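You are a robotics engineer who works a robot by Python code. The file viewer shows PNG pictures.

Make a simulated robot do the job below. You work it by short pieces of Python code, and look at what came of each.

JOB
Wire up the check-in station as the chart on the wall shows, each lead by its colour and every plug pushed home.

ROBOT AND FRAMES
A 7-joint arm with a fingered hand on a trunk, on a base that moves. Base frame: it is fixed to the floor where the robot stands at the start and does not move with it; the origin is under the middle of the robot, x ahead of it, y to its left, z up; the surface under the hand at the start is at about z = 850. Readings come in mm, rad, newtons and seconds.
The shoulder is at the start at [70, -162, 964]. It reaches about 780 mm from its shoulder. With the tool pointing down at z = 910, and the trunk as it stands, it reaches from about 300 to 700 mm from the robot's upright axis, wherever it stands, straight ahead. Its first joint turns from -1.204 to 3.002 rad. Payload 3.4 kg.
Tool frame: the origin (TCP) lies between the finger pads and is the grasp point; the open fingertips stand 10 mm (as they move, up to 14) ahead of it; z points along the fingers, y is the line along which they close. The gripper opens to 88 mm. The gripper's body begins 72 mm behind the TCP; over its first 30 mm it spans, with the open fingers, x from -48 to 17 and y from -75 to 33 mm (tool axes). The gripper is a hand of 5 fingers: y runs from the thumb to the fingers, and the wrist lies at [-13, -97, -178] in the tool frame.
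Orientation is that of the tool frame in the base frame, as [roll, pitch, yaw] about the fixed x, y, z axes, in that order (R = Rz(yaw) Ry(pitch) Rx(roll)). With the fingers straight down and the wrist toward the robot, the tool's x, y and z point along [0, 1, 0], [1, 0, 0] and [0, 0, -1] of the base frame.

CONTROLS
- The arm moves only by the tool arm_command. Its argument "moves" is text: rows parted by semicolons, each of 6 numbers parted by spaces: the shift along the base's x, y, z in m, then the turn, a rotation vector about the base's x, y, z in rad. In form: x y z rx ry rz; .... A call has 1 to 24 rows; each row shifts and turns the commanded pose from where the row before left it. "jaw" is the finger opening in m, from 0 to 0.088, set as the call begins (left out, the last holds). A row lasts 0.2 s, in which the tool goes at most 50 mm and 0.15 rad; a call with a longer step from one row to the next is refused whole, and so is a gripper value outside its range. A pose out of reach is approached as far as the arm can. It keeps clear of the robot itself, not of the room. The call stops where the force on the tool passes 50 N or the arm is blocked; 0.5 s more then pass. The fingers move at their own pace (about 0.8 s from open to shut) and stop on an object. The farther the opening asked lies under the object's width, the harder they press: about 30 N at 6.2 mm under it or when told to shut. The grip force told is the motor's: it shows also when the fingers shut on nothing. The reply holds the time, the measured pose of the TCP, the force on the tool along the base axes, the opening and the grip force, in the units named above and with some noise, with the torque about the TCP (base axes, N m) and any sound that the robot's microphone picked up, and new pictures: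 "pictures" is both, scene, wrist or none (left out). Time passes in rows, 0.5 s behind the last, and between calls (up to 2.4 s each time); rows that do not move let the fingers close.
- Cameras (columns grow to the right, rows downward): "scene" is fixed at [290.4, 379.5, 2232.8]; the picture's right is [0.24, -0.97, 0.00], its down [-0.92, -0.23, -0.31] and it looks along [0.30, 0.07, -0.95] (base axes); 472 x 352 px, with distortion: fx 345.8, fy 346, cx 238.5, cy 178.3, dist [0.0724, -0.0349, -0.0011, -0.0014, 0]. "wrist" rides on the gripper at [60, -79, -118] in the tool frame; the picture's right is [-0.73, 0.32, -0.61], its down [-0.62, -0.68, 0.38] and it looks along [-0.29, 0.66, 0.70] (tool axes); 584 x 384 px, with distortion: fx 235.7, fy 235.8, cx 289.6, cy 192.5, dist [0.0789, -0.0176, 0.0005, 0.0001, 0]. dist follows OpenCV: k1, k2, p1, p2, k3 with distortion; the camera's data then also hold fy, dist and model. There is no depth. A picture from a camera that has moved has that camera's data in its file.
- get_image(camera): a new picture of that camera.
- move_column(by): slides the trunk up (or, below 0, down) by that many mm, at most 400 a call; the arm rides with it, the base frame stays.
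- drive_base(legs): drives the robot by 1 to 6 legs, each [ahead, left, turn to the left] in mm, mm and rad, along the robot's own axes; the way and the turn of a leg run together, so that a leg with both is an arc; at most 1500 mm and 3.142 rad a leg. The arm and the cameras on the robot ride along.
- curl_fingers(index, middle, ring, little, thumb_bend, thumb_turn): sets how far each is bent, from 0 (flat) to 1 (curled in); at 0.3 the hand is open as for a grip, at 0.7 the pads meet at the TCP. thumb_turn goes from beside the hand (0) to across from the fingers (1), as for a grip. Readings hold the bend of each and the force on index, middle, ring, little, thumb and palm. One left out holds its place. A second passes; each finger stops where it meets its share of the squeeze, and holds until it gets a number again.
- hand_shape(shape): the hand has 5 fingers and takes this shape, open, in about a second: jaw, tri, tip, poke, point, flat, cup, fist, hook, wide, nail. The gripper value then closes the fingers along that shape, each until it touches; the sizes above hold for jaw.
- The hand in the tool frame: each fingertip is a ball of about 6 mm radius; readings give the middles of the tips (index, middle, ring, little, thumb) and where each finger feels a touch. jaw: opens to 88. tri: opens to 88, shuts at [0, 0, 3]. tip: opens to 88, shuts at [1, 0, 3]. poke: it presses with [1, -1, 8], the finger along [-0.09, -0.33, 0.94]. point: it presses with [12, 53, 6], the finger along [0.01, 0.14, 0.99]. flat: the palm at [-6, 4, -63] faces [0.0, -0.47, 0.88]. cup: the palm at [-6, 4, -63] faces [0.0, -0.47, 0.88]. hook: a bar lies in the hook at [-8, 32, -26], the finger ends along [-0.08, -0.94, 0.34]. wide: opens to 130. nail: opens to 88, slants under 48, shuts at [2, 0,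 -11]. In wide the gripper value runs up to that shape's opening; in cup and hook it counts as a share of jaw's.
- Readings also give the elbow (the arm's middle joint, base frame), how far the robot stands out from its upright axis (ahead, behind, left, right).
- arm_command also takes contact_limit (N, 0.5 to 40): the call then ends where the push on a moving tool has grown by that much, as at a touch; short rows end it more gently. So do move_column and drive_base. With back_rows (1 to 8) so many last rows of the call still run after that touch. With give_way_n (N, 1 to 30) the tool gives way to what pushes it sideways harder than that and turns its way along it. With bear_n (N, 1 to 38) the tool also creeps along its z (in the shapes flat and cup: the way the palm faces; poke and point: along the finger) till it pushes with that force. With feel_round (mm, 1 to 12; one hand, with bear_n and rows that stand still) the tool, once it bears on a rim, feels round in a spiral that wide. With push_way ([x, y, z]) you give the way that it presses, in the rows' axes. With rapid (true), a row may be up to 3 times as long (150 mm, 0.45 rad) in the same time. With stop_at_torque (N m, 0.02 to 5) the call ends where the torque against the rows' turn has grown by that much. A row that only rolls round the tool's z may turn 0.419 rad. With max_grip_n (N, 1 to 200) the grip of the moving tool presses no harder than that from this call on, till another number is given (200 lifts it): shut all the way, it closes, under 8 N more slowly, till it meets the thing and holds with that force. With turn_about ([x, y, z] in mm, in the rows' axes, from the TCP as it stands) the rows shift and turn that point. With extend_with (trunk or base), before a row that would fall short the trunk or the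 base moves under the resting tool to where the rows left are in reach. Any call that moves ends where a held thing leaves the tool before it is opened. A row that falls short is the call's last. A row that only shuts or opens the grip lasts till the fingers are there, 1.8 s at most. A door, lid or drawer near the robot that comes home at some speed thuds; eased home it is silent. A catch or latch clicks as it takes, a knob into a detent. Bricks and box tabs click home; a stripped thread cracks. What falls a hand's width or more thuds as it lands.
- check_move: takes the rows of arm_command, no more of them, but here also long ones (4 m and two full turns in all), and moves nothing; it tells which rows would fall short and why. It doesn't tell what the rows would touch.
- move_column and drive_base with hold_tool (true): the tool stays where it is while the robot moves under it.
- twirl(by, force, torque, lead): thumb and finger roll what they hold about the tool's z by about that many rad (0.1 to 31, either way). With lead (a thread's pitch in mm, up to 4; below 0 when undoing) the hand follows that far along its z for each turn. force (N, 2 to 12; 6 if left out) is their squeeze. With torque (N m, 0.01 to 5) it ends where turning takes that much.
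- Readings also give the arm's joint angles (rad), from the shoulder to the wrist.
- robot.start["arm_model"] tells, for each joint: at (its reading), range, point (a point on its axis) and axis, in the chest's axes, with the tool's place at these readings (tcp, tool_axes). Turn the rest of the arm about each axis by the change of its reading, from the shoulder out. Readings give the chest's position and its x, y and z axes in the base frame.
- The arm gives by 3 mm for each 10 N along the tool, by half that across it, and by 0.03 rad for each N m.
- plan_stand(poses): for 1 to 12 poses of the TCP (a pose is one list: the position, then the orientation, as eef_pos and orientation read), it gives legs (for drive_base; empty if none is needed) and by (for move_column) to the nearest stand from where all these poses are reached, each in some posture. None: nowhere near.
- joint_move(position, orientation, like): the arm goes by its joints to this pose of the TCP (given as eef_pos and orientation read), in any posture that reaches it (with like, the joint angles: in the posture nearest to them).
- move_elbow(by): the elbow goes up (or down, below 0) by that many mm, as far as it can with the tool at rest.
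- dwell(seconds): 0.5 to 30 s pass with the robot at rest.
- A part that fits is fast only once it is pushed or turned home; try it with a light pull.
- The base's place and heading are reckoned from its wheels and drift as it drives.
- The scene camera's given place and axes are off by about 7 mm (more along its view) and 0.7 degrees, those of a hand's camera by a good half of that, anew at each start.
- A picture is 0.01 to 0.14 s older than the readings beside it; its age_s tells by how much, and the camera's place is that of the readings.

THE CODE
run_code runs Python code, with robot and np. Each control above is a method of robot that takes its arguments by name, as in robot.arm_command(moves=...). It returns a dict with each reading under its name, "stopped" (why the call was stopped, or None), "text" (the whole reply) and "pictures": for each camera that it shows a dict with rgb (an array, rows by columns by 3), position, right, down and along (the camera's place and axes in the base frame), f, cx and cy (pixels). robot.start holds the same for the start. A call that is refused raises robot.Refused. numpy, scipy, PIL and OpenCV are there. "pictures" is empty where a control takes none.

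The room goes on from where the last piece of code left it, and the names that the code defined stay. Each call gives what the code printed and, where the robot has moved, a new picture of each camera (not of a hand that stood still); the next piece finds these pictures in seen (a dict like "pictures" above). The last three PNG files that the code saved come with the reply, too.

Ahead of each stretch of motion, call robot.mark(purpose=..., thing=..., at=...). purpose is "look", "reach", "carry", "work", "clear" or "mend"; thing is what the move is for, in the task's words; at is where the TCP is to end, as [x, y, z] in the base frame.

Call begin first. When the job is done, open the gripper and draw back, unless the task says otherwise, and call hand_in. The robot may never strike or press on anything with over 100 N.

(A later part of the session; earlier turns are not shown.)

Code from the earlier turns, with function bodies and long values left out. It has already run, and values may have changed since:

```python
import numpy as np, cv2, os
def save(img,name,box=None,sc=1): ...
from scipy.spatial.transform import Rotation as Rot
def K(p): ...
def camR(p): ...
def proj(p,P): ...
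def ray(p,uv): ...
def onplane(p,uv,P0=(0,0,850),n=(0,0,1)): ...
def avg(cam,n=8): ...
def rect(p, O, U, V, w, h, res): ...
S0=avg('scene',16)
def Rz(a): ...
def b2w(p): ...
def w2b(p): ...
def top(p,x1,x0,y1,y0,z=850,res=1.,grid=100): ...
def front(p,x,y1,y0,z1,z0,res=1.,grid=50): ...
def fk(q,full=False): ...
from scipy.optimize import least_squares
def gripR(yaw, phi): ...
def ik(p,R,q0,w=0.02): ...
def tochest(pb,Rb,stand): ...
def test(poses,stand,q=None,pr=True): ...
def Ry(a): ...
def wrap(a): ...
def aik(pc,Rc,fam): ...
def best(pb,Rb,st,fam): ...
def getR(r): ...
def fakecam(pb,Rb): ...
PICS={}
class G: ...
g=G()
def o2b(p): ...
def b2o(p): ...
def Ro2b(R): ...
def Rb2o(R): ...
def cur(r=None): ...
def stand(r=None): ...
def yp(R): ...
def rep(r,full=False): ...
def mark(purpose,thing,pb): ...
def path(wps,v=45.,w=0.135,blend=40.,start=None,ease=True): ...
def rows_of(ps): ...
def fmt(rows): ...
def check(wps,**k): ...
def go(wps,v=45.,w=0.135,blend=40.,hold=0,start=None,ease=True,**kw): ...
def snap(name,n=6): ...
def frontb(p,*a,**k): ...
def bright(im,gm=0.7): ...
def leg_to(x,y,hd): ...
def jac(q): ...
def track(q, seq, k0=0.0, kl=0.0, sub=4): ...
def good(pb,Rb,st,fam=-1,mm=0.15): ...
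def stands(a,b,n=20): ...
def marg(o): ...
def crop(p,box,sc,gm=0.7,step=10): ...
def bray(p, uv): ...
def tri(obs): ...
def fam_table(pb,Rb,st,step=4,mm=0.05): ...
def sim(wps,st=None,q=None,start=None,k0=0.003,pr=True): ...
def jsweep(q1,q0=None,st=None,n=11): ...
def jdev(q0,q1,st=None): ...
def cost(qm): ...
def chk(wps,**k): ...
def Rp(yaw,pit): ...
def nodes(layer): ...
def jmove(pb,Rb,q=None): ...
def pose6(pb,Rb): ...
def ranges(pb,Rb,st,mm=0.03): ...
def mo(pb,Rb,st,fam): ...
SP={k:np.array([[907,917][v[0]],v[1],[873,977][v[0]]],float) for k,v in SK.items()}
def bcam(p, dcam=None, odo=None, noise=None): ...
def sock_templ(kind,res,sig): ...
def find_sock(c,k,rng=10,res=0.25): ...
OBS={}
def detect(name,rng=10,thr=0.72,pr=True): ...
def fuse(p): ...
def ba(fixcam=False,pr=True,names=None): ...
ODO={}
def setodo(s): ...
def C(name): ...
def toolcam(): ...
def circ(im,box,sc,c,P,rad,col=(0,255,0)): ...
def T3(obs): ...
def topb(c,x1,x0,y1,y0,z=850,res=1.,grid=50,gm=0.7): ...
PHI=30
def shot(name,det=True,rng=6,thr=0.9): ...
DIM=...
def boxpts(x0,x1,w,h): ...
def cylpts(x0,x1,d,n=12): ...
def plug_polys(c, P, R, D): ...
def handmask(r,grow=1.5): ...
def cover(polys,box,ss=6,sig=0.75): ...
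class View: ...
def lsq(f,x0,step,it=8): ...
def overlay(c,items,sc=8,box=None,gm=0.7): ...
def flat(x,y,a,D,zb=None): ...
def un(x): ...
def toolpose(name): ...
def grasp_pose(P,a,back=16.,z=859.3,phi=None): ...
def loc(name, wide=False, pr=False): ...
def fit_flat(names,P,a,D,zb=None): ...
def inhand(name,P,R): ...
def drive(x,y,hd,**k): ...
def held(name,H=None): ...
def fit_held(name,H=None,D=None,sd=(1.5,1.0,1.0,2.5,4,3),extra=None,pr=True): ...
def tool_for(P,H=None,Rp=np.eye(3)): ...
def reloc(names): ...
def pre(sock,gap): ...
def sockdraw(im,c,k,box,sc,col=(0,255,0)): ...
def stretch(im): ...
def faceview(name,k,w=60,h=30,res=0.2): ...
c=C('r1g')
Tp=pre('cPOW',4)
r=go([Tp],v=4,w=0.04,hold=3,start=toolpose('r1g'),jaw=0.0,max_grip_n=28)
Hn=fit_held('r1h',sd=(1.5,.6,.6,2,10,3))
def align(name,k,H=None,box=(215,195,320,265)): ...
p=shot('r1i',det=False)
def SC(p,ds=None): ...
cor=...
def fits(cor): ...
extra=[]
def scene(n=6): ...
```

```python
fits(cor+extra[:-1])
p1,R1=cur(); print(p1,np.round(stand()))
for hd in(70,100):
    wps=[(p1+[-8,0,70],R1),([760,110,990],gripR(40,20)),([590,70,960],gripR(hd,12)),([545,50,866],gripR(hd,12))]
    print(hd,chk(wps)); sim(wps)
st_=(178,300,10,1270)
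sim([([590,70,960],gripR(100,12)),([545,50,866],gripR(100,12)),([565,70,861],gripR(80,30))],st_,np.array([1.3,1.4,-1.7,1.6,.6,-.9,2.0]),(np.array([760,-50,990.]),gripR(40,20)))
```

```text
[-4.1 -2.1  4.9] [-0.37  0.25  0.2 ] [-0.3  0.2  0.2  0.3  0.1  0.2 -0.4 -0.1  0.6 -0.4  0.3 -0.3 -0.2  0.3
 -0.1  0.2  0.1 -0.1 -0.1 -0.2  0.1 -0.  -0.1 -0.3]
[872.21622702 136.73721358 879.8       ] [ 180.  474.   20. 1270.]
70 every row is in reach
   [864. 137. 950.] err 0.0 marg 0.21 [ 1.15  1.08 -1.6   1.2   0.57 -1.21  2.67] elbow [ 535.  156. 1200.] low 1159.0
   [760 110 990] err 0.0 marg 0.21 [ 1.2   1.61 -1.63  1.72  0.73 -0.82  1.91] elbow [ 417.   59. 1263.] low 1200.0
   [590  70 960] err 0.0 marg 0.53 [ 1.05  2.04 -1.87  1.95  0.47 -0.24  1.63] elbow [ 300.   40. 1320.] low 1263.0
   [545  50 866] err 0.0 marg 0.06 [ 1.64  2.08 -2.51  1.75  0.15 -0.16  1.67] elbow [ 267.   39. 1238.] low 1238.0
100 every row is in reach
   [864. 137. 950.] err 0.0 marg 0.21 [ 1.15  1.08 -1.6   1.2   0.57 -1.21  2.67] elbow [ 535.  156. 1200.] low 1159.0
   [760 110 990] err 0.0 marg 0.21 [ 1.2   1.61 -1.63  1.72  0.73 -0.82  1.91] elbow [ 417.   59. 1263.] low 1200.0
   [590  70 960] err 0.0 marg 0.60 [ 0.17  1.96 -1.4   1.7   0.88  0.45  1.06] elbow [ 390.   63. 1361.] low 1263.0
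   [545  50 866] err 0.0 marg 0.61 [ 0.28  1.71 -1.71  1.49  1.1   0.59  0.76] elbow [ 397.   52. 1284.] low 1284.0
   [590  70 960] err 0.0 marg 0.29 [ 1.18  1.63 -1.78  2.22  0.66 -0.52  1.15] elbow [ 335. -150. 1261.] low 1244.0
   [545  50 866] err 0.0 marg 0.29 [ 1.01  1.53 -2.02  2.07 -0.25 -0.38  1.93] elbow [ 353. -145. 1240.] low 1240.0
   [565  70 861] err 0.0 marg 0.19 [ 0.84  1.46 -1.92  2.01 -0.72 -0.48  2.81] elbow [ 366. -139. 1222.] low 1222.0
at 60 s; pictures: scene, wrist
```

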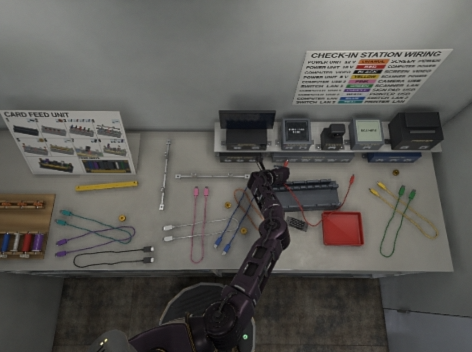

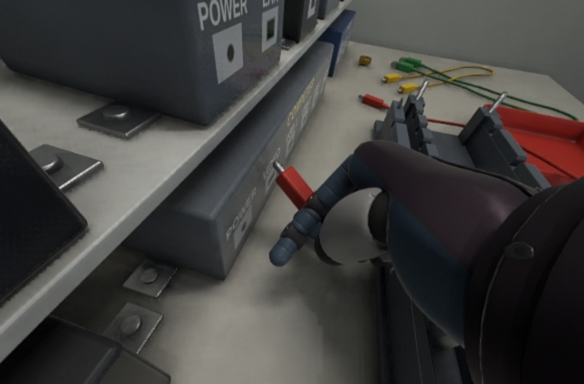

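```python
mark('mend','red lead, first plug: set down to grip anew',[560,70,866])
r=go([(p1+[-2,0,35],gripR(0,28)),(p1+[-15,0,80],gripR(5,25)),([770,130,985],gripR(50,18))],v=30)
r=drive(5,410,20)
p=shot('m1',rng=10)
wps=[([562,68,920],gripR(70,12)),([560,68,868],gripR(70,12))]; print(chk(wps)); sim(wps)
save(crop(p,(220,150,400,300),6),'b.png'); save(topb(scene(),960,450,400,-300,z=855,res=0.6,grid=50,gm=0.9),'a.png')
```

```text
t 60.3 tcp [873.3 138.2 880.4] yaw/tilt/roll [-0.9, 34.0, -1.9] F [ 0.9 -0.2  1.6] w 4.2 gf 28.1 q [ 1.04  0.91 -1.64  0.9   0.57 -1.02  2.72] stop: stopped in row 1: the held thing left the tool; the commanded pose is now the measured one
     touch: [-, -, -, -, [1.6, 9.8, -13.3]]
     joints allow a turn about the tool's z of: [0.524, -1.571]
     stopped in row 1: the held thing left the tool; the commanded pose is now the measured one
t 66.0 tcp [762.7  97.3 900.3] yaw/tilt/roll [-1.3, 34.4, -1.7] F [-3.3 -1.4  1.9] w 5.2 gf 27.8 q [ 1.08  0.92 -1.62  0.92  0.58 -1.06  2.69] stop: stopped in leg 1: the force on the tool passed its limit at 54 N (the readings are from after the stop); the commanded pose is now the measured one
     touch: [-, -, -, -, [0.8, 16.9, -1.4]]
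     stops so far: 1, the hardest at 54 N
     stopped in leg 1: the force on the tool passed its limit at 54 N (the readings are from after the stop); the commanded pose is now the measured one
   stand [  61.6  433.4   19.9 1270. ]
m1  cPOW(-1.0,-0.8|0.97) cVID(-1.5,-1.0|0.96) USB1(-1.8,-1.2|0.96) USB2(-2.2,-1.5|0.95) USB3(-2.8,-1.5|0.95) cLAN(-3.2,-1.5|0.93) LAN1(-4.5,-2.0|0.89) LAN2(-6.0,-2.2|0.87) LAN3(-6.5,-2.5|0.78) scLAN(-1.8,-0.5|0.95)
every row is in reach
   [562  68 920] err 0.0 marg 0.32 [ 0.94  1.71 -1.72  1.75  0.47 -0.34  1.75] elbow [ 273.    9. 1276.] low 1169.0
   [560  68 868] err 0.0 marg 0.63 [ 1.    1.58 -1.93  1.62  0.03 -0.3   2.22] elbow [ 299.   19. 1250.] low 1250.0
at 66 s; hardest force stop 54 N; pictures: scene, wrist, b.png, a.png
```

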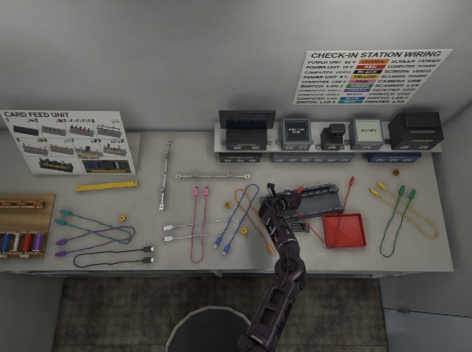

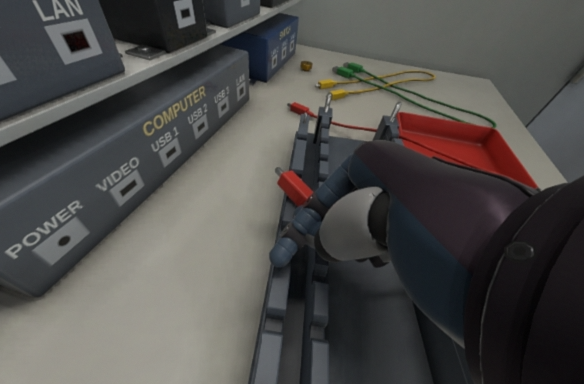

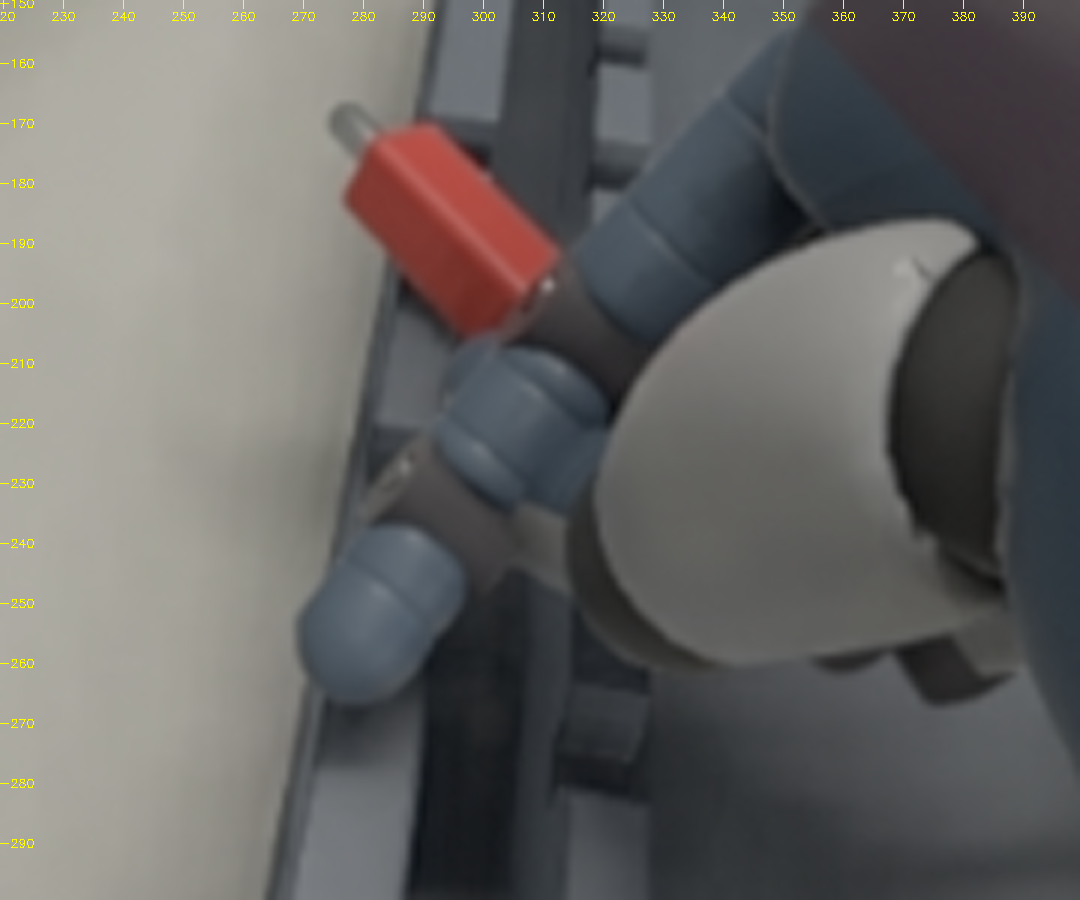

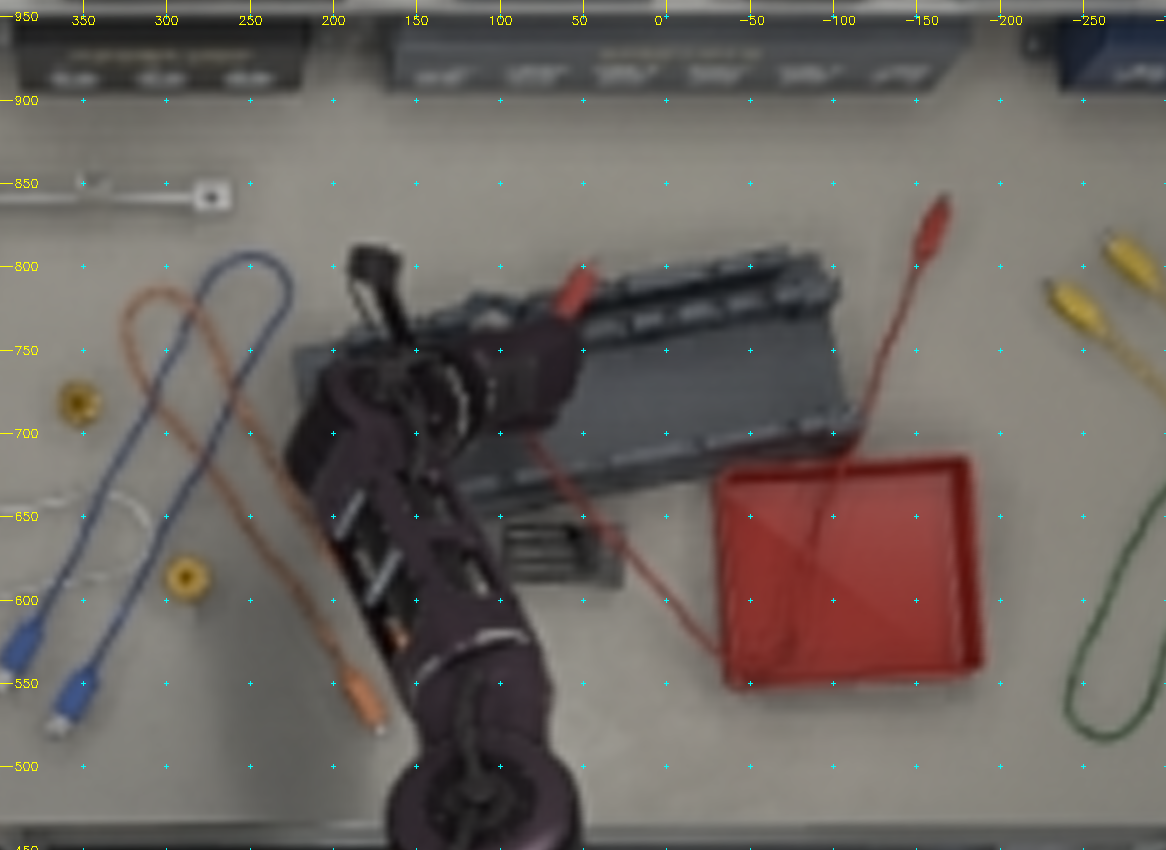

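```python
class Stop(Exception): pass
def go(wps,v=45.,w=0.135,blend=40.,hold=0,start=None,ease=True,allow=False,**kw):
    rows=rows_of(path(wps,v,w,blend,start,ease))+[np.zeros(6)]*hold
    for i in range(0,len(rows),24):
        r=rep(robot.arm_command(moves=fmt(rows[i:i+24]),**kw))
        if r['stopped'] or 'out of reach' in r['text']:
            if allow: return r
            raise Stop('arm move ended early')
    e=np.linalg.norm(cur()[0]-wps[-1][0])
    if e>8 and not allow: raise Stop('arm %.0f mm off'%e)
    return r
def drive(x,y,hd,zmin=940,**k):
    if cur()[0][2]<zmin: raise Stop('hand too low to drive')
    r=rep(robot.drive_base(legs=[leg_to(x,y,hd)],**k)); g.sid+=1; ODO[g.sid]=np.r_[g.dth,g.off[:2]]; print('   stand',np.round(stand(),1))
    if r['stopped'] or 'cut short' in r['text']: raise Stop('drive ended early')
    return r
reloc(['m1']); p1,R1=cur(); print(g.r['finger forces'],g.r['fingertips'])
mark('mend','red lead, first plug: set down to grip anew',p1+[0,0,60])
r=go([(p1+[3,0,60],R1)],v=15,allow=True); print(r['finger forces'],r['fingertips'])
p=shot('m2',rng=6); save(bright(p['rgb'],0.8),'b.png',None,2); save(topb(scene(),960,450,400,-300,z=855,res=0.6,grid=50,gm=0.9),'a.png')
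```

```text
odo -0.2 [3.  5.8 0. ] rms 0.35
[0.0, 0.0, 0.1, 0.0, 3.6, 0.0] [[6.9, -23.3, -13.4], [-7.8, 0.0, -48.7], [-20.7, -4.0, -53.6], [-31.0, -5.5, -58.6], [0.4, 14.9, -8.3]]
t 66.8 tcp [764.3  99.4 900.2] yaw/tilt/roll [-1.2, 34.4, -1.7] F [-0.7 -0.7  3. ] w 5.0 gf 27.8 q [ 1.08  0.92 -1.63  0.93  0.58 -1.06  2.69] stop: stopped in row 1: the held thing left the tool; the commanded pose is now the measured one
     touch: [-, -, -, -, [0.6, 16.4, -2.4]]
     joints allow a turn about the tool's z of: [0.698, -1.571]
     stops so far: 1, the hardest at 54 N
     stopped in row 1: the held thing left the tool; the commanded pose is now the measured one
[0.0, 0.0, 0.1, 0.0, 2.6, 0.0] [[7.5, -23.3, -12.6], [-7.8, 0.0, -48.7], [-20.9, -4.4, -54.8], [-31.0, -5.8, -58.5], [0.4, 14.9, -8.3]]
m2  cPOW(1.2,0.2|0.97) cVID(1.5,0.0|0.96) USB1(1.5,0.0|0.96) USB2(1.5,0.0|0.95) USB3(1.8,0.0|0.95) cLAN(2.0,0.0|0.95) LAN1(2.8,0.0|0.89) LAN2(2.8,0.0|0.82) LAN3(3.2,-0.2|0.74) scLAN(1.2,-0.2|0.96)
at 67 s; pictures: scene, wrist, b.png, a.png
```

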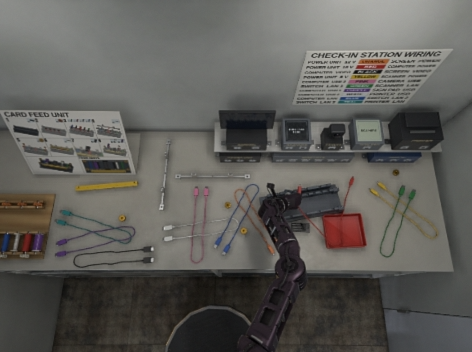

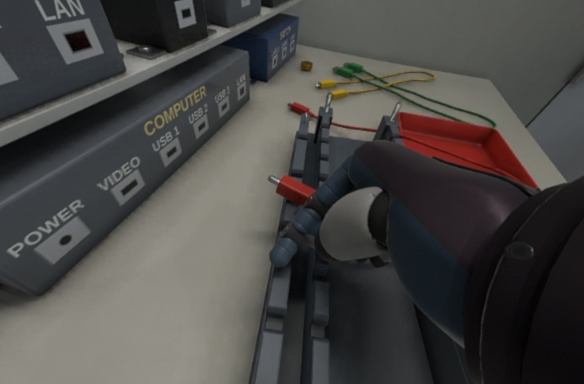

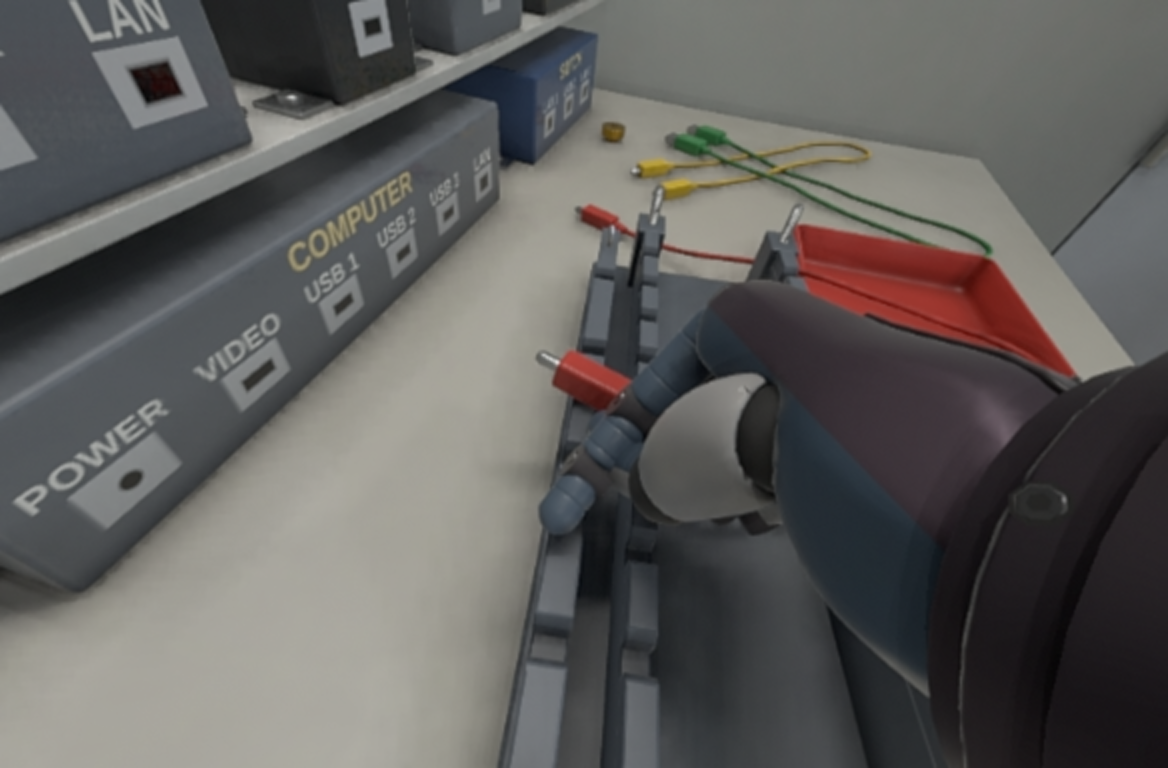

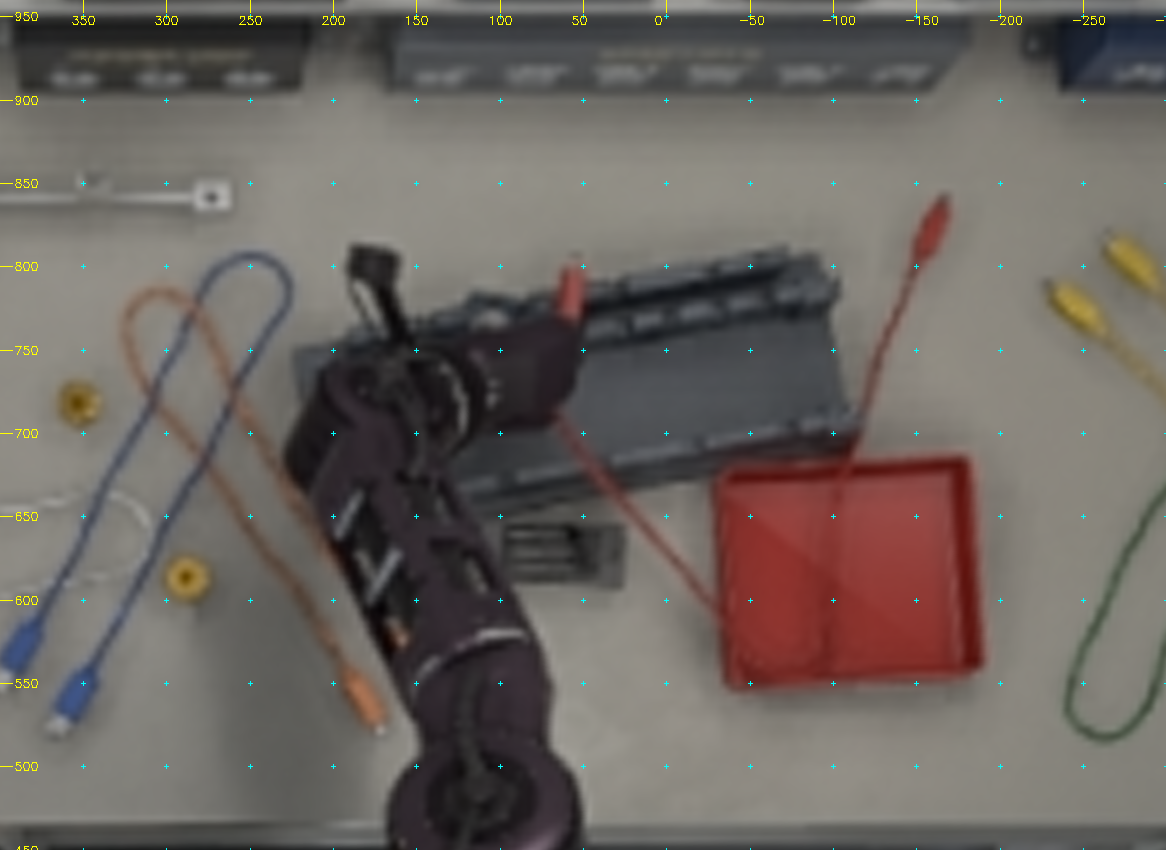

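```python
p1,R1=cur()
r=go([(p1+[3,0,40],R1)],v=10,allow=True); print(r['finger forces'],r['fingertips'])
p=shot('m3',rng=6); save(crop(p,(220,140,400,300),6),'b.png')
```

```text
t 68.4 tcp [768.4  99.7 939.8] yaw/tilt/roll [-1.1, 34.2, -1.6] F [ 0.1 -0.8  0.1] w 0.0 gf 28.0 q [ 1.15  0.99 -1.59  1.04  0.59 -1.15  2.63] stop: None
     joints allow a turn about the tool's z of: [0.698, -1.745]
     stops so far: 1, the hardest at 54 N
[0.0, 0.0, 0.0, 0.0, 0.0, 0.1] [[3.8, -11.1, -2.5], [-7.9, -3.4, -41.0], [-20.6, -5.5, -47.6], [-31.4, -7.1, -53.5], [-4.3, 4.2, -1.1]]
m3  cPOW(1.8,0.5|0.96) cVID(1.8,0.2|0.96) USB1(2.0,0.2|0.94) USB2(2.2,0.5|0.93) USB3(2.5,0.5|0.93) cLAN(2.8,0.8|0.91) LAN1(3.8,1.0|0.85) LAN2(4.0,1.0|0.76) LAN3(4.8,1.0|0.73) scLAN(2.0,0.0|0.96) cam(2.5,0.0|0.98) sign(3.5,0.0|0.96) prUSB(4.8,0.2|0.90)
at 69 s; pictures: scene, wrist, b.png
```

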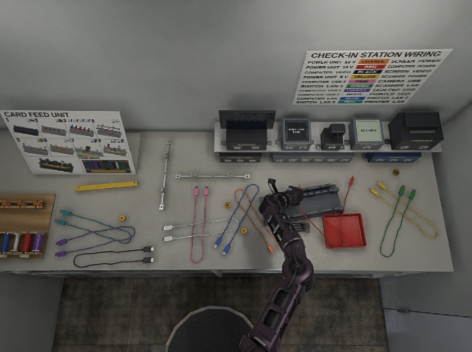

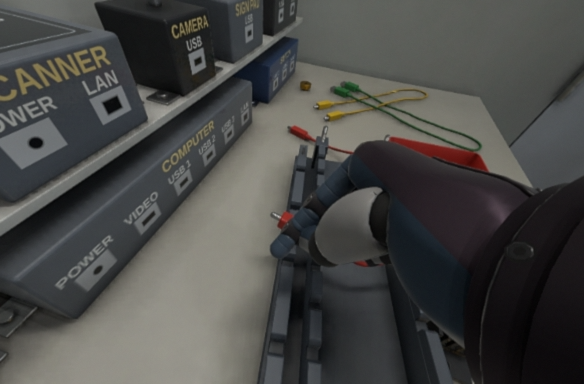

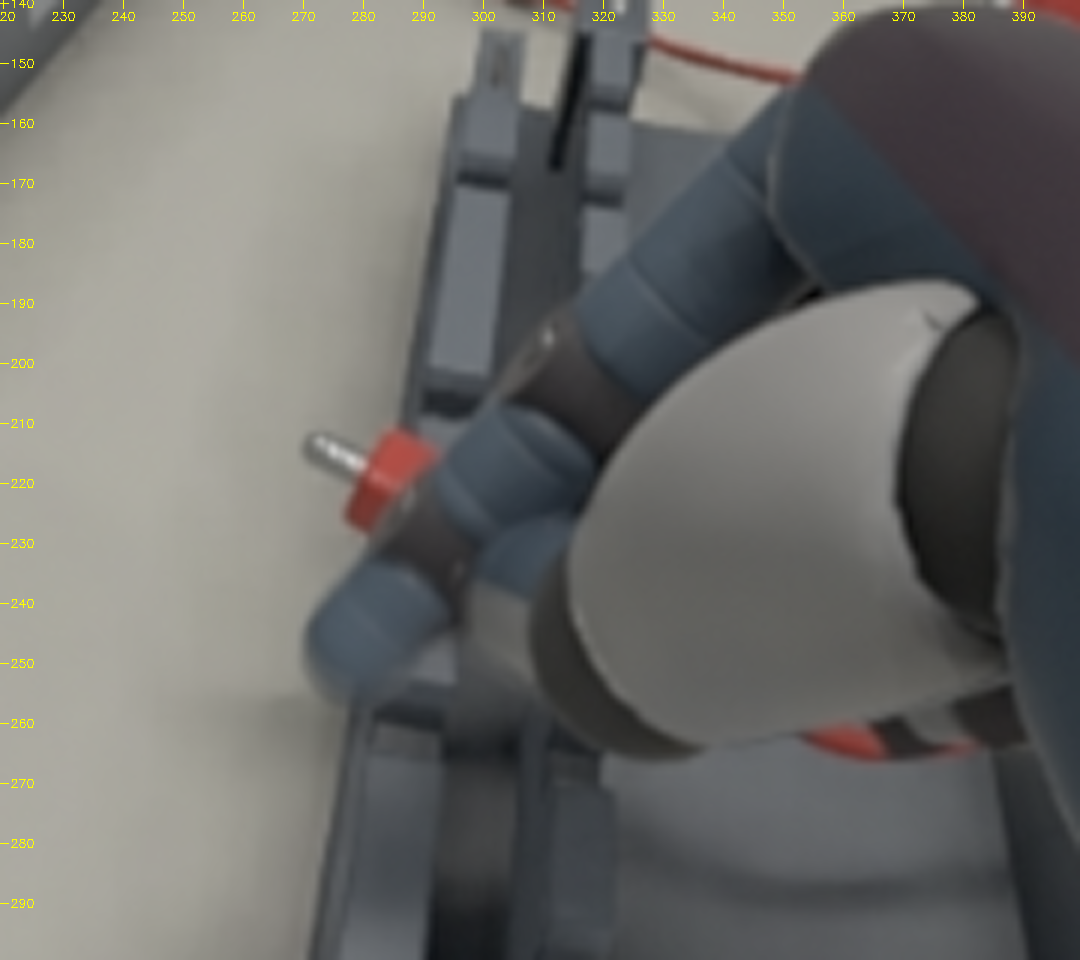

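```python
r=rep(robot.arm_command(moves='0 0 0 0 0 0',jaw=0.034,max_grip_n=10)); print(r['fingertips'])
p=shot('m4',rng=6); reloc(['m2','m3','m4']); save(crop(p,(220,140,400,300),6),'b.png'); save(bright(p['rgb'],0.8),'a.png',None,2)
save(topb(scene(),900,500,300,-250,z=855,res=0.5,grid=50,gm=0.9),'c.png')
```

```text
t 70.1 tcp [768.4  99.8 939.6] yaw/tilt/roll [-1.2, 34.4, -1.7] F [-0.   0.2  0.4] w 33.7 gf 0.2 q [ 1.15  0.99 -1.59  1.04  0.59 -1.15  2.63] stop: None
     mean force: [0.06, 0.06, -0.06]
     joints allow a turn about the tool's z of: [0.698, -1.745]
     stops so far: 1, the hardest at 54 N
[[0.0, 23.2, 2.6], [-7.0, -2.4, -39.4], [-21.2, -5.5, -47.7], [-31.4, -7.1, -51.6], [-0.3, -23.9, 2.8]]
m4  cPOW(1.5,0.8|0.96) cVID(1.8,0.8|0.96) USB1(2.0,0.8|0.95) USB2(2.0,0.8|0.94) USB3(2.5,1.0|0.93) cLAN(2.5,1.0|0.91) LAN1(3.0,1.2|0.86) LAN2(3.0,1.2|0.76) LAN3(3.8,1.2|0.73) scLAN(1.8,0.2|0.96) cam(2.0,0.2|0.98) sign(2.5,0.2|0.96) prUSB(3.5,0.5|0.91)
   odo -0.21 [2.5 4.6 0. ] rms 0.35
at 70 s; pictures: scene, wrist, b.png, a.png, c.png
```

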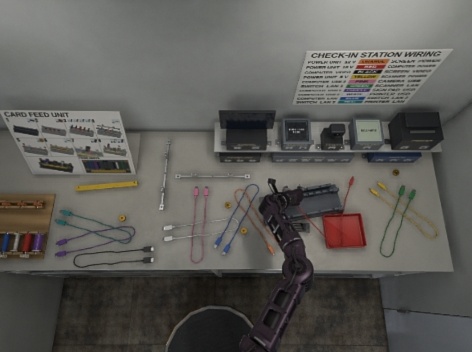

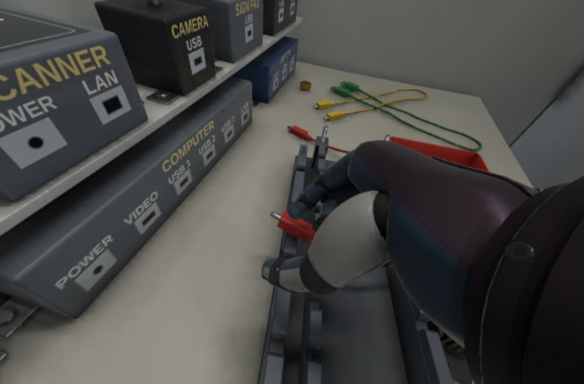

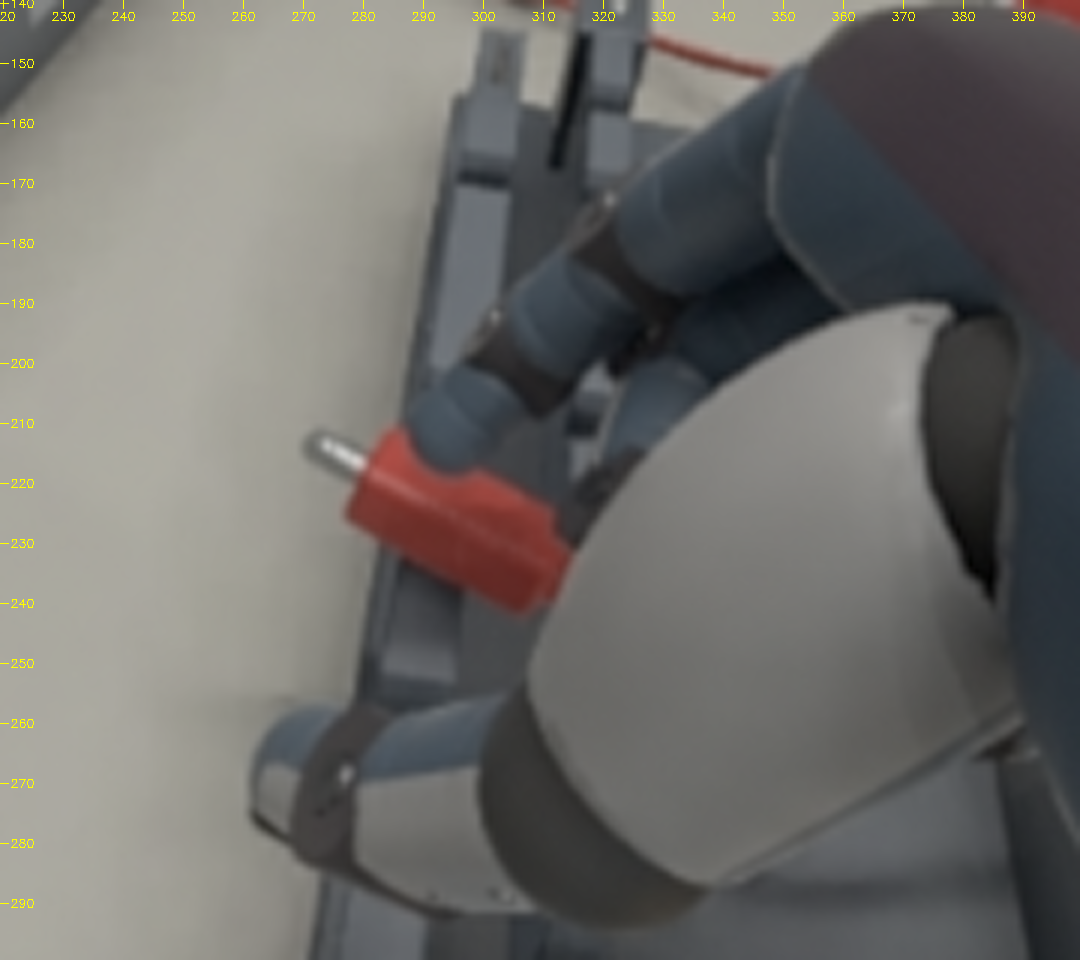

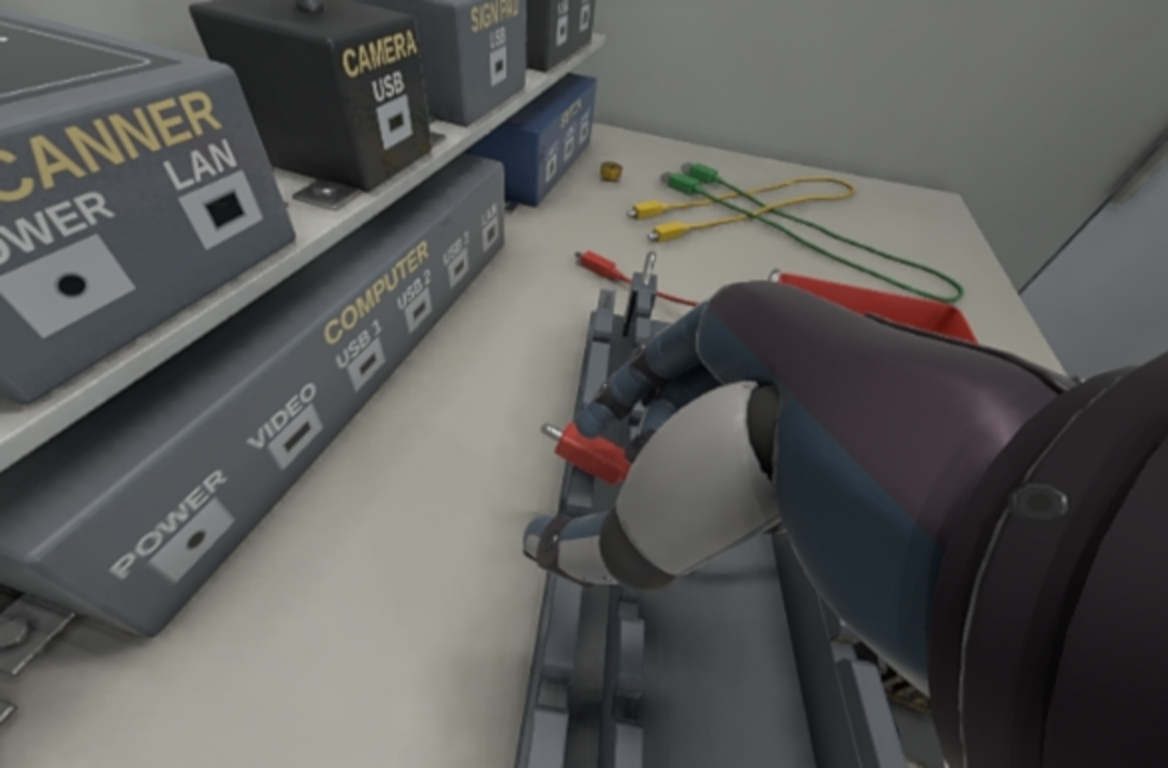

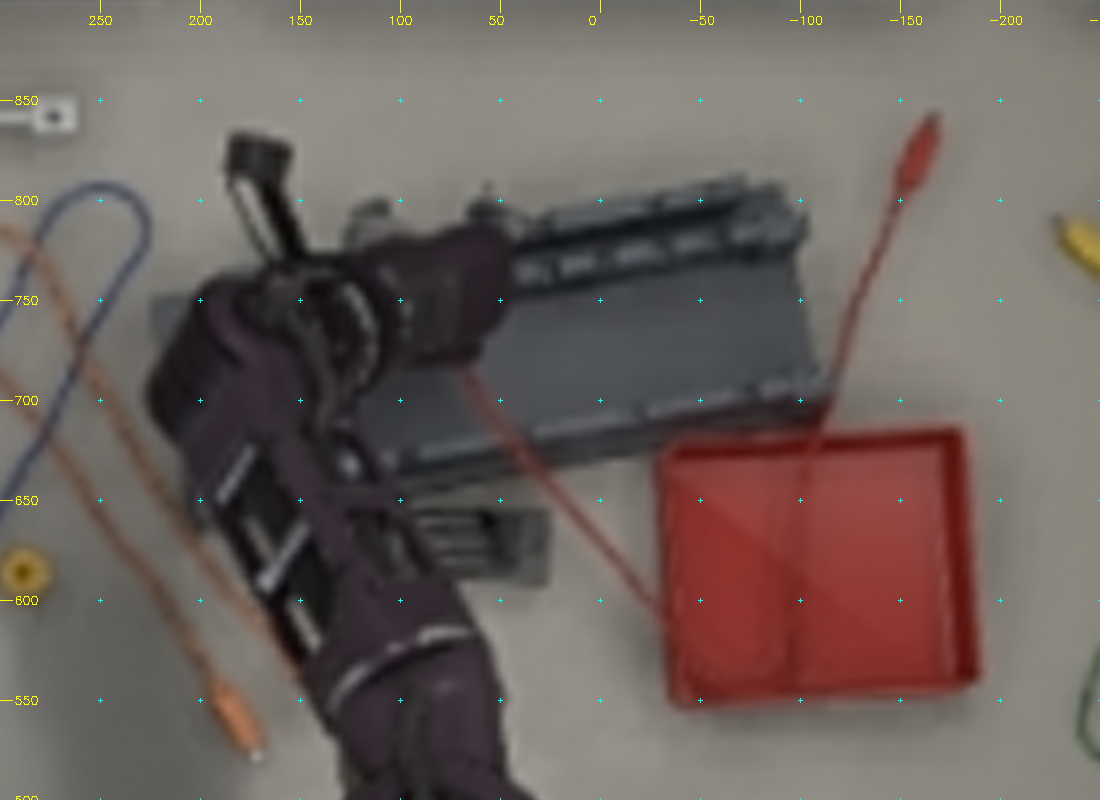

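```python
def P6(x): return np.array(x[:3]),Rot.from_euler('xyz',x[3:6],degrees=True).as_matrix()
def fit6(names,x0,D,sd=(5,5,1.5,8,8,20),pad=4):
    x0=np.array(x0,float);x=x0.copy();sd=np.array(sd,float)
    for i in range(3):
        V=[View(C(n),*P6(x),D,r=PICS[n].get('r'),pad=pad) for n in names]
        x,e=lsq(lambda x,rb:np.r_[np.concatenate([rb(v.res(*P6(x),D)) for v in V]),(x-x0)/sd*4],x,[.3,.3,.3,1,1,1])
    return x,e
g.D=DIM['p']
print(T3([('m2',(269.3,177.3)),('m4',(270.5,213))]))
a=onplane(C('m4'),[(281,218),(308,232)],(0,0,907)); print(a)
x,e=fit6(['m4'],[*a[0],0,0,-5],g.D); print(x.round(1),e)
x2,e=fit6(['m2','m4'],x,g.D,sd=(5,5,4,8,8,20)); print(x2.round(1),e)
save(np.vstack([np.hstack([overlay(C(n),[P6(y)+(g.D,)]) for n in('m2','m4')]) for y in(x,x2)]),'a.png')
save(topb(C('m4'),830,700,180,-20,z=900,res=0.2,grid=20),'b.png')
```

```text
(array([790.2,  65.5, 913. ]), [0.5, 0.5])
[[781.67096934  62.93993467 907.        ]
 [755.86761597  68.43854373 907.        ]]
[781.6  64.5 908.2   7.2  -4.8  -7. ] 0.8961930550456739
[780.9  67.3 912.4   5.7  -8.   -6. ] 0.8865673049101584
at 70 s; pictures: a.png, b.png
```

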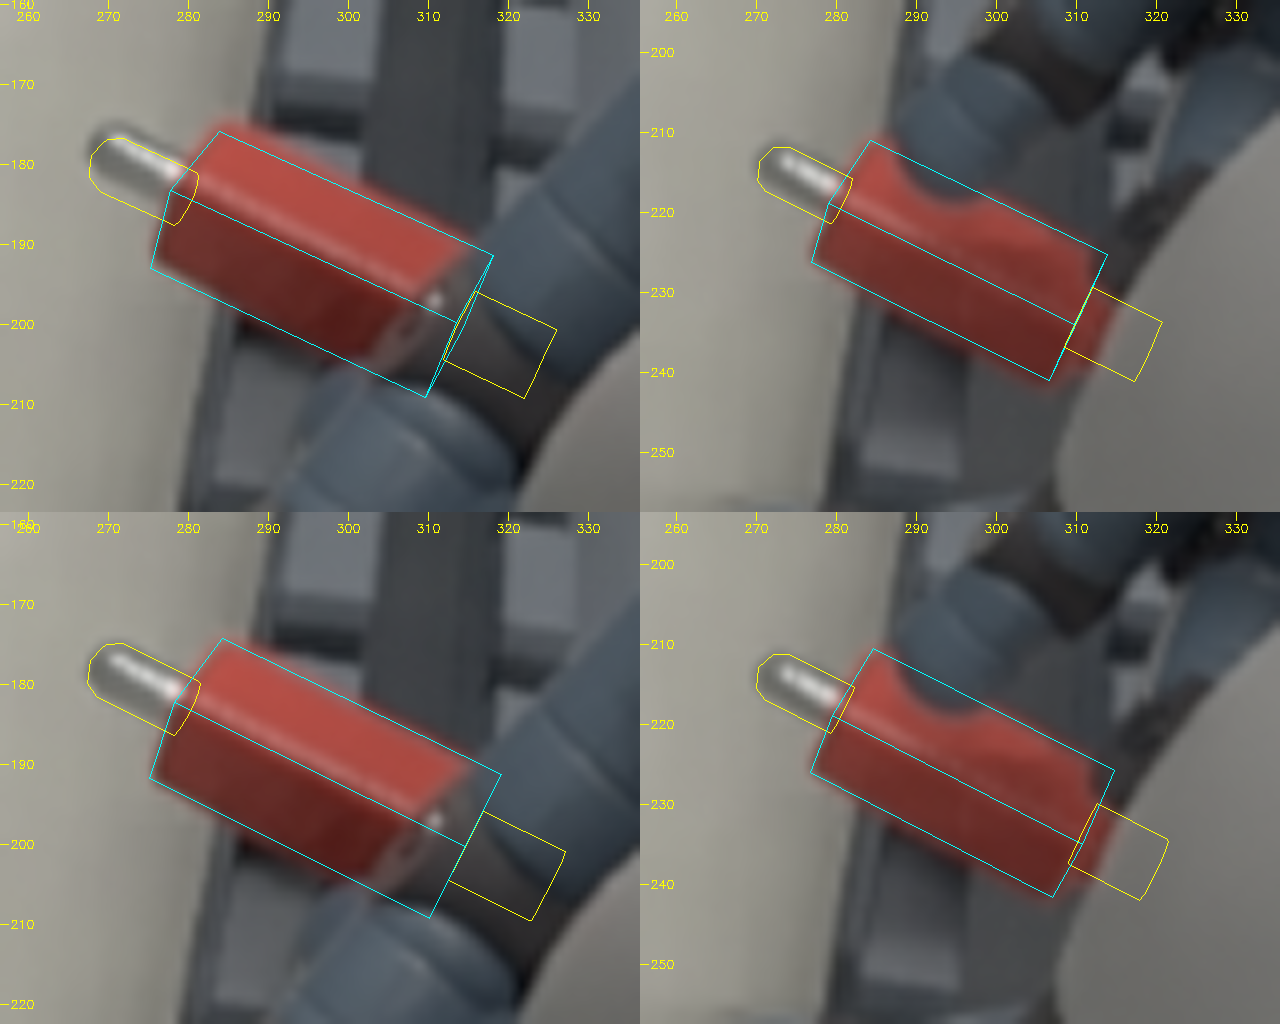

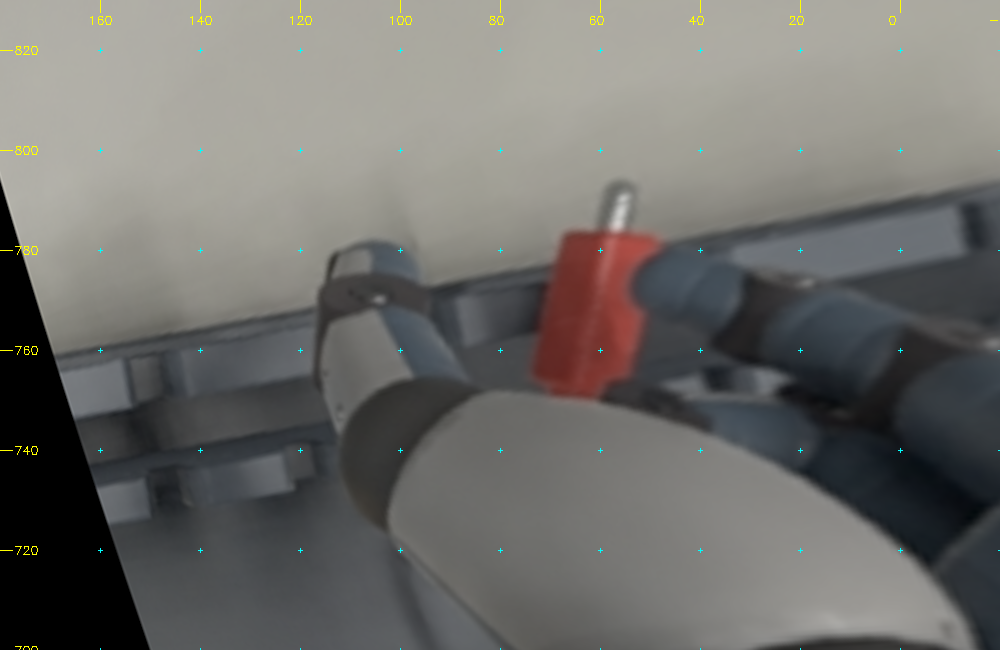

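```python
def grasp_for(P,R,phi=PHI,fwd=16.2,down=2.6):
    Rt=R@gripR(0,phi); return P-R@np.array([fwd,0,-down]),Rt
def close(n=10):
    r=rep(robot.arm_command(moves='0 0 0 0 0 0',jaw=0.0,max_grip_n=n)); print('   ',r['finger forces'],r['fingertips'][0],r['fingertips'][4]); return r
Pp,Rp_=P6([781,67,911.5,4,-7,-6]); G=grasp_for(Pp,Rp_,30); print(G[0],yp(G[1]))
mark('mend','red lead, first plug: grip anew',G[0])
r=go([(G[0]+[0,2,20],G[1]),G],v=12,blend=12,start=toolpose('m4'),hold=1,jaw=0.028); print(r['finger forces'])
p=shot('m5',rng=5); loc('m5',pr=True)
x,e=fit6(['m4','m5'],[781,67,911.5,5,-7,-6],g.D,sd=(5,5,4,8,8,20)); print(x.round(1),e)
H_=inhand('m5',*P6(x)); print((gripR(0,PHI)@H_[0]).round(1),Rot.from_matrix(gripR(0,PHI)@H_[1]).as_euler('xyz',degrees=True).round(1))
save(np.hstack([overlay(C(n),[P6(x)+(g.D,)]) for n in('m4','m5')]),'a.png')
```

```text
[764.67552128  68.533406   912.10005037] (np.float64(-5.5), np.float64(37.0), np.float64(4.0))
t 71.7 tcp [764.4  68.3 912.4] yaw/tilt/roll [-5.3, 36.8, 3.6] F [-0.5  0.2  0.1] w 27.4 gf 0.0 q [ 1.08  1.   -1.54  0.94  0.63 -1.02  2.68] stop: None
     joints allow a turn about the tool's z of: [0.698, -1.571]
     stops so far: 1, the hardest at 54 N
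[0.0, 0.0, 0.0, 0.0, 0.1, 0.1]
m5  cVID(-0.8,-0.5|0.96) USB1(-0.8,-0.5|0.96) USB2(-1.0,-0.2|0.96) USB3(-0.8,0.0|0.95) cLAN(-1.0,0.0|0.95) LAN1(-0.8,0.5|0.91) LAN2(-1.2,0.5|0.85) LAN3(-1.2,0.5|0.82) cam(-0.8,0.0|0.98)
   loc m5 [0.3 0.4 0.1] [-0.09  0.02  0.03] rms 0.3
[781.3  66.3 911.    6.9  -8.1  -5.9] 0.8186516755625782
[16.8 -0.7 -3.3] [ 3.1 -1.2 -0.1]
at 72 s; pictures: scene, wrist, a.png
```

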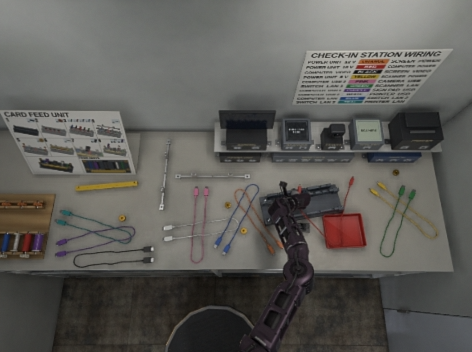

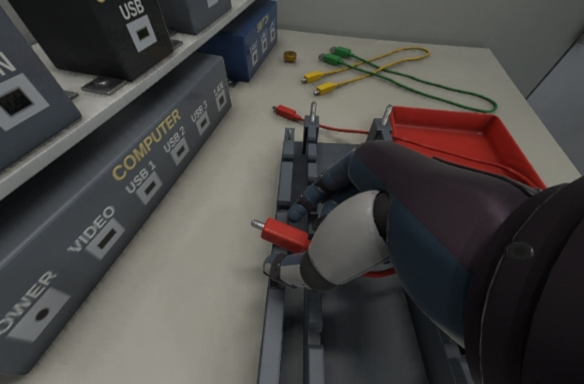

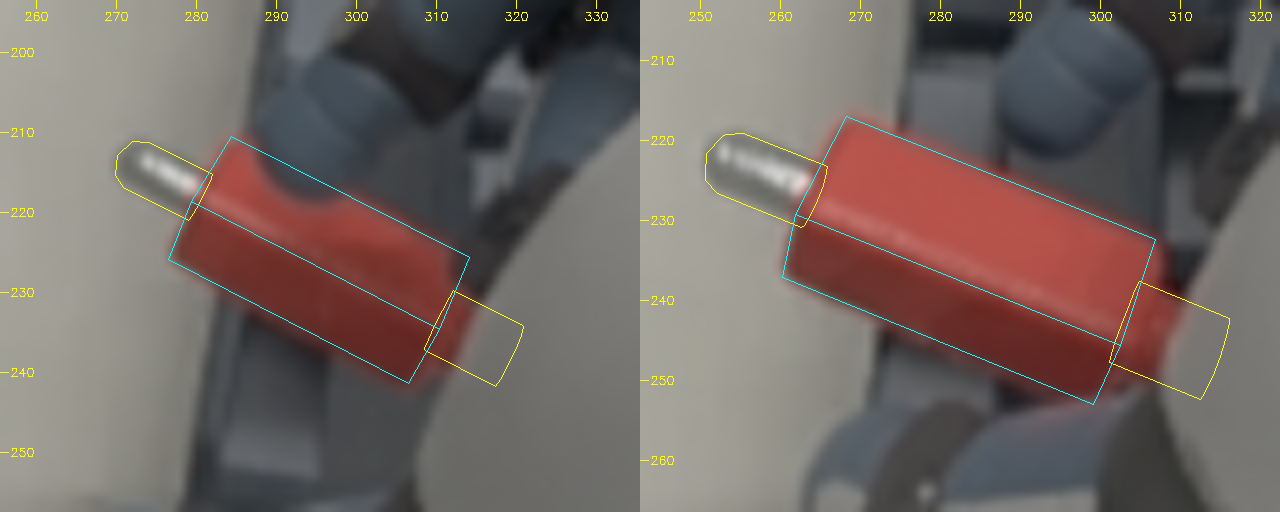

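```python
r=close(10); p=shot('m6',rng=5); g.H=H_; g.H=fit_held('m6',sd=(1.5,2,.7,3,4,4))
mark('carry','red lead, first plug, to COMPUTER POWER',[888,138,880])
p1,R1=cur()
r=go([(p1+[0,0,25],R1),([722,95,965],gripR(0,32))],v=25); print(r['finger forces'],r['fingertips'][0],r['fingertips'][4])
p=shot('m7',rng=5); g.H=fit_held('m7',sd=(1,.6,.6,2,8,3))
save(np.hstack([overlay(C(n),[held(n)+(g.D,)]) for n in('m6','m7')]),'a.png')
```

```text
t 73.4 tcp [764.2  68.5 912.5] yaw/tilt/roll [-5.3, 36.8, 3.6] F [ 0.2 -0.7 -0.2] w 9.4 gf 10.0 q [ 1.08  1.   -1.54  0.94  0.63 -1.02  2.68] stop: None
     mean force: [0.11, 0.18, 0.23]
     touch: [[1.2, 7.0, 3.1], -, -, -, [-0.2, -4.9, 1.9]]
     joints allow a turn about the tool's z of: [0.698, -1.571]
     stops so far: 1, the hardest at 54 N
    [8.9, 0.0, 0.0, 0.1, 8.9, 0.1] [0.1, 10.7, 3.6] [0.2, -8.7, 1.8]
m6  cVID(-0.5,-0.5|0.96) USB1(-0.8,-0.2|0.96) USB2(-1.0,-0.2|0.96) USB3(-0.8,0.0|0.95) cLAN(-1.0,0.0|0.95) LAN1(-0.8,0.5|0.90) LAN2(-0.8,0.5|0.85) LAN3(-1.5,0.2|0.80) cam(-0.8,0.0|0.98)
   held: change [-0.2 -0.4  0.4 -0.  -1.2  0.8] rms 0.86 front [16.5 -0.9 -2.6] rpy [ 3.1 -2.5  0.7]
t 75.2 tcp [723.4  93.7 964.6] yaw/tilt/roll [-0.2, 32.2, 0.3] F [ 0.7 -0.7 -0.2] w 9.4 gf 9.6 q [ 1.18  1.21 -1.54  1.42  0.62 -1.31  2.62] stop: None
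     touch: [[0.3, 6.3, 3.7], -, -, -, [0.1, -4.7, 2.6]]
     joints allow a turn about the tool's z of: [1.571, -1.745]
     stops so far: 1, the hardest at 54 N
[8.9, 0.0, 0.0, 0.0, 8.9, 0.1] [0.1, 10.7, 3.6] [0.2, -8.7, 1.8]
m7  cPOW(-1.0,0.5|0.97) cVID(-0.8,0.2|0.96) USB1(-0.5,0.2|0.96) USB2(-0.5,0.2|0.95) USB3(-0.2,0.5|0.94) cLAN(0.0,0.5|0.95) LAN1(0.8,0.8|0.90) LAN2(1.2,0.5|0.85) LAN3(1.0,1.0|0.79) scLAN(-1.0,0.0|0.96) cam(-0.5,0.0|0.98) sign(0.0,0.0|0.95) prUSB(1.0,0.0|0.94)
   held: change [ 0.  -0.2 -0.2  1.  -0.6  0.4] rms 0.98 front [16.6 -1.  -2.7] rpy [ 4.1 -3.1  1. ]
at 75 s; pictures: scene, wrist, a.png
```

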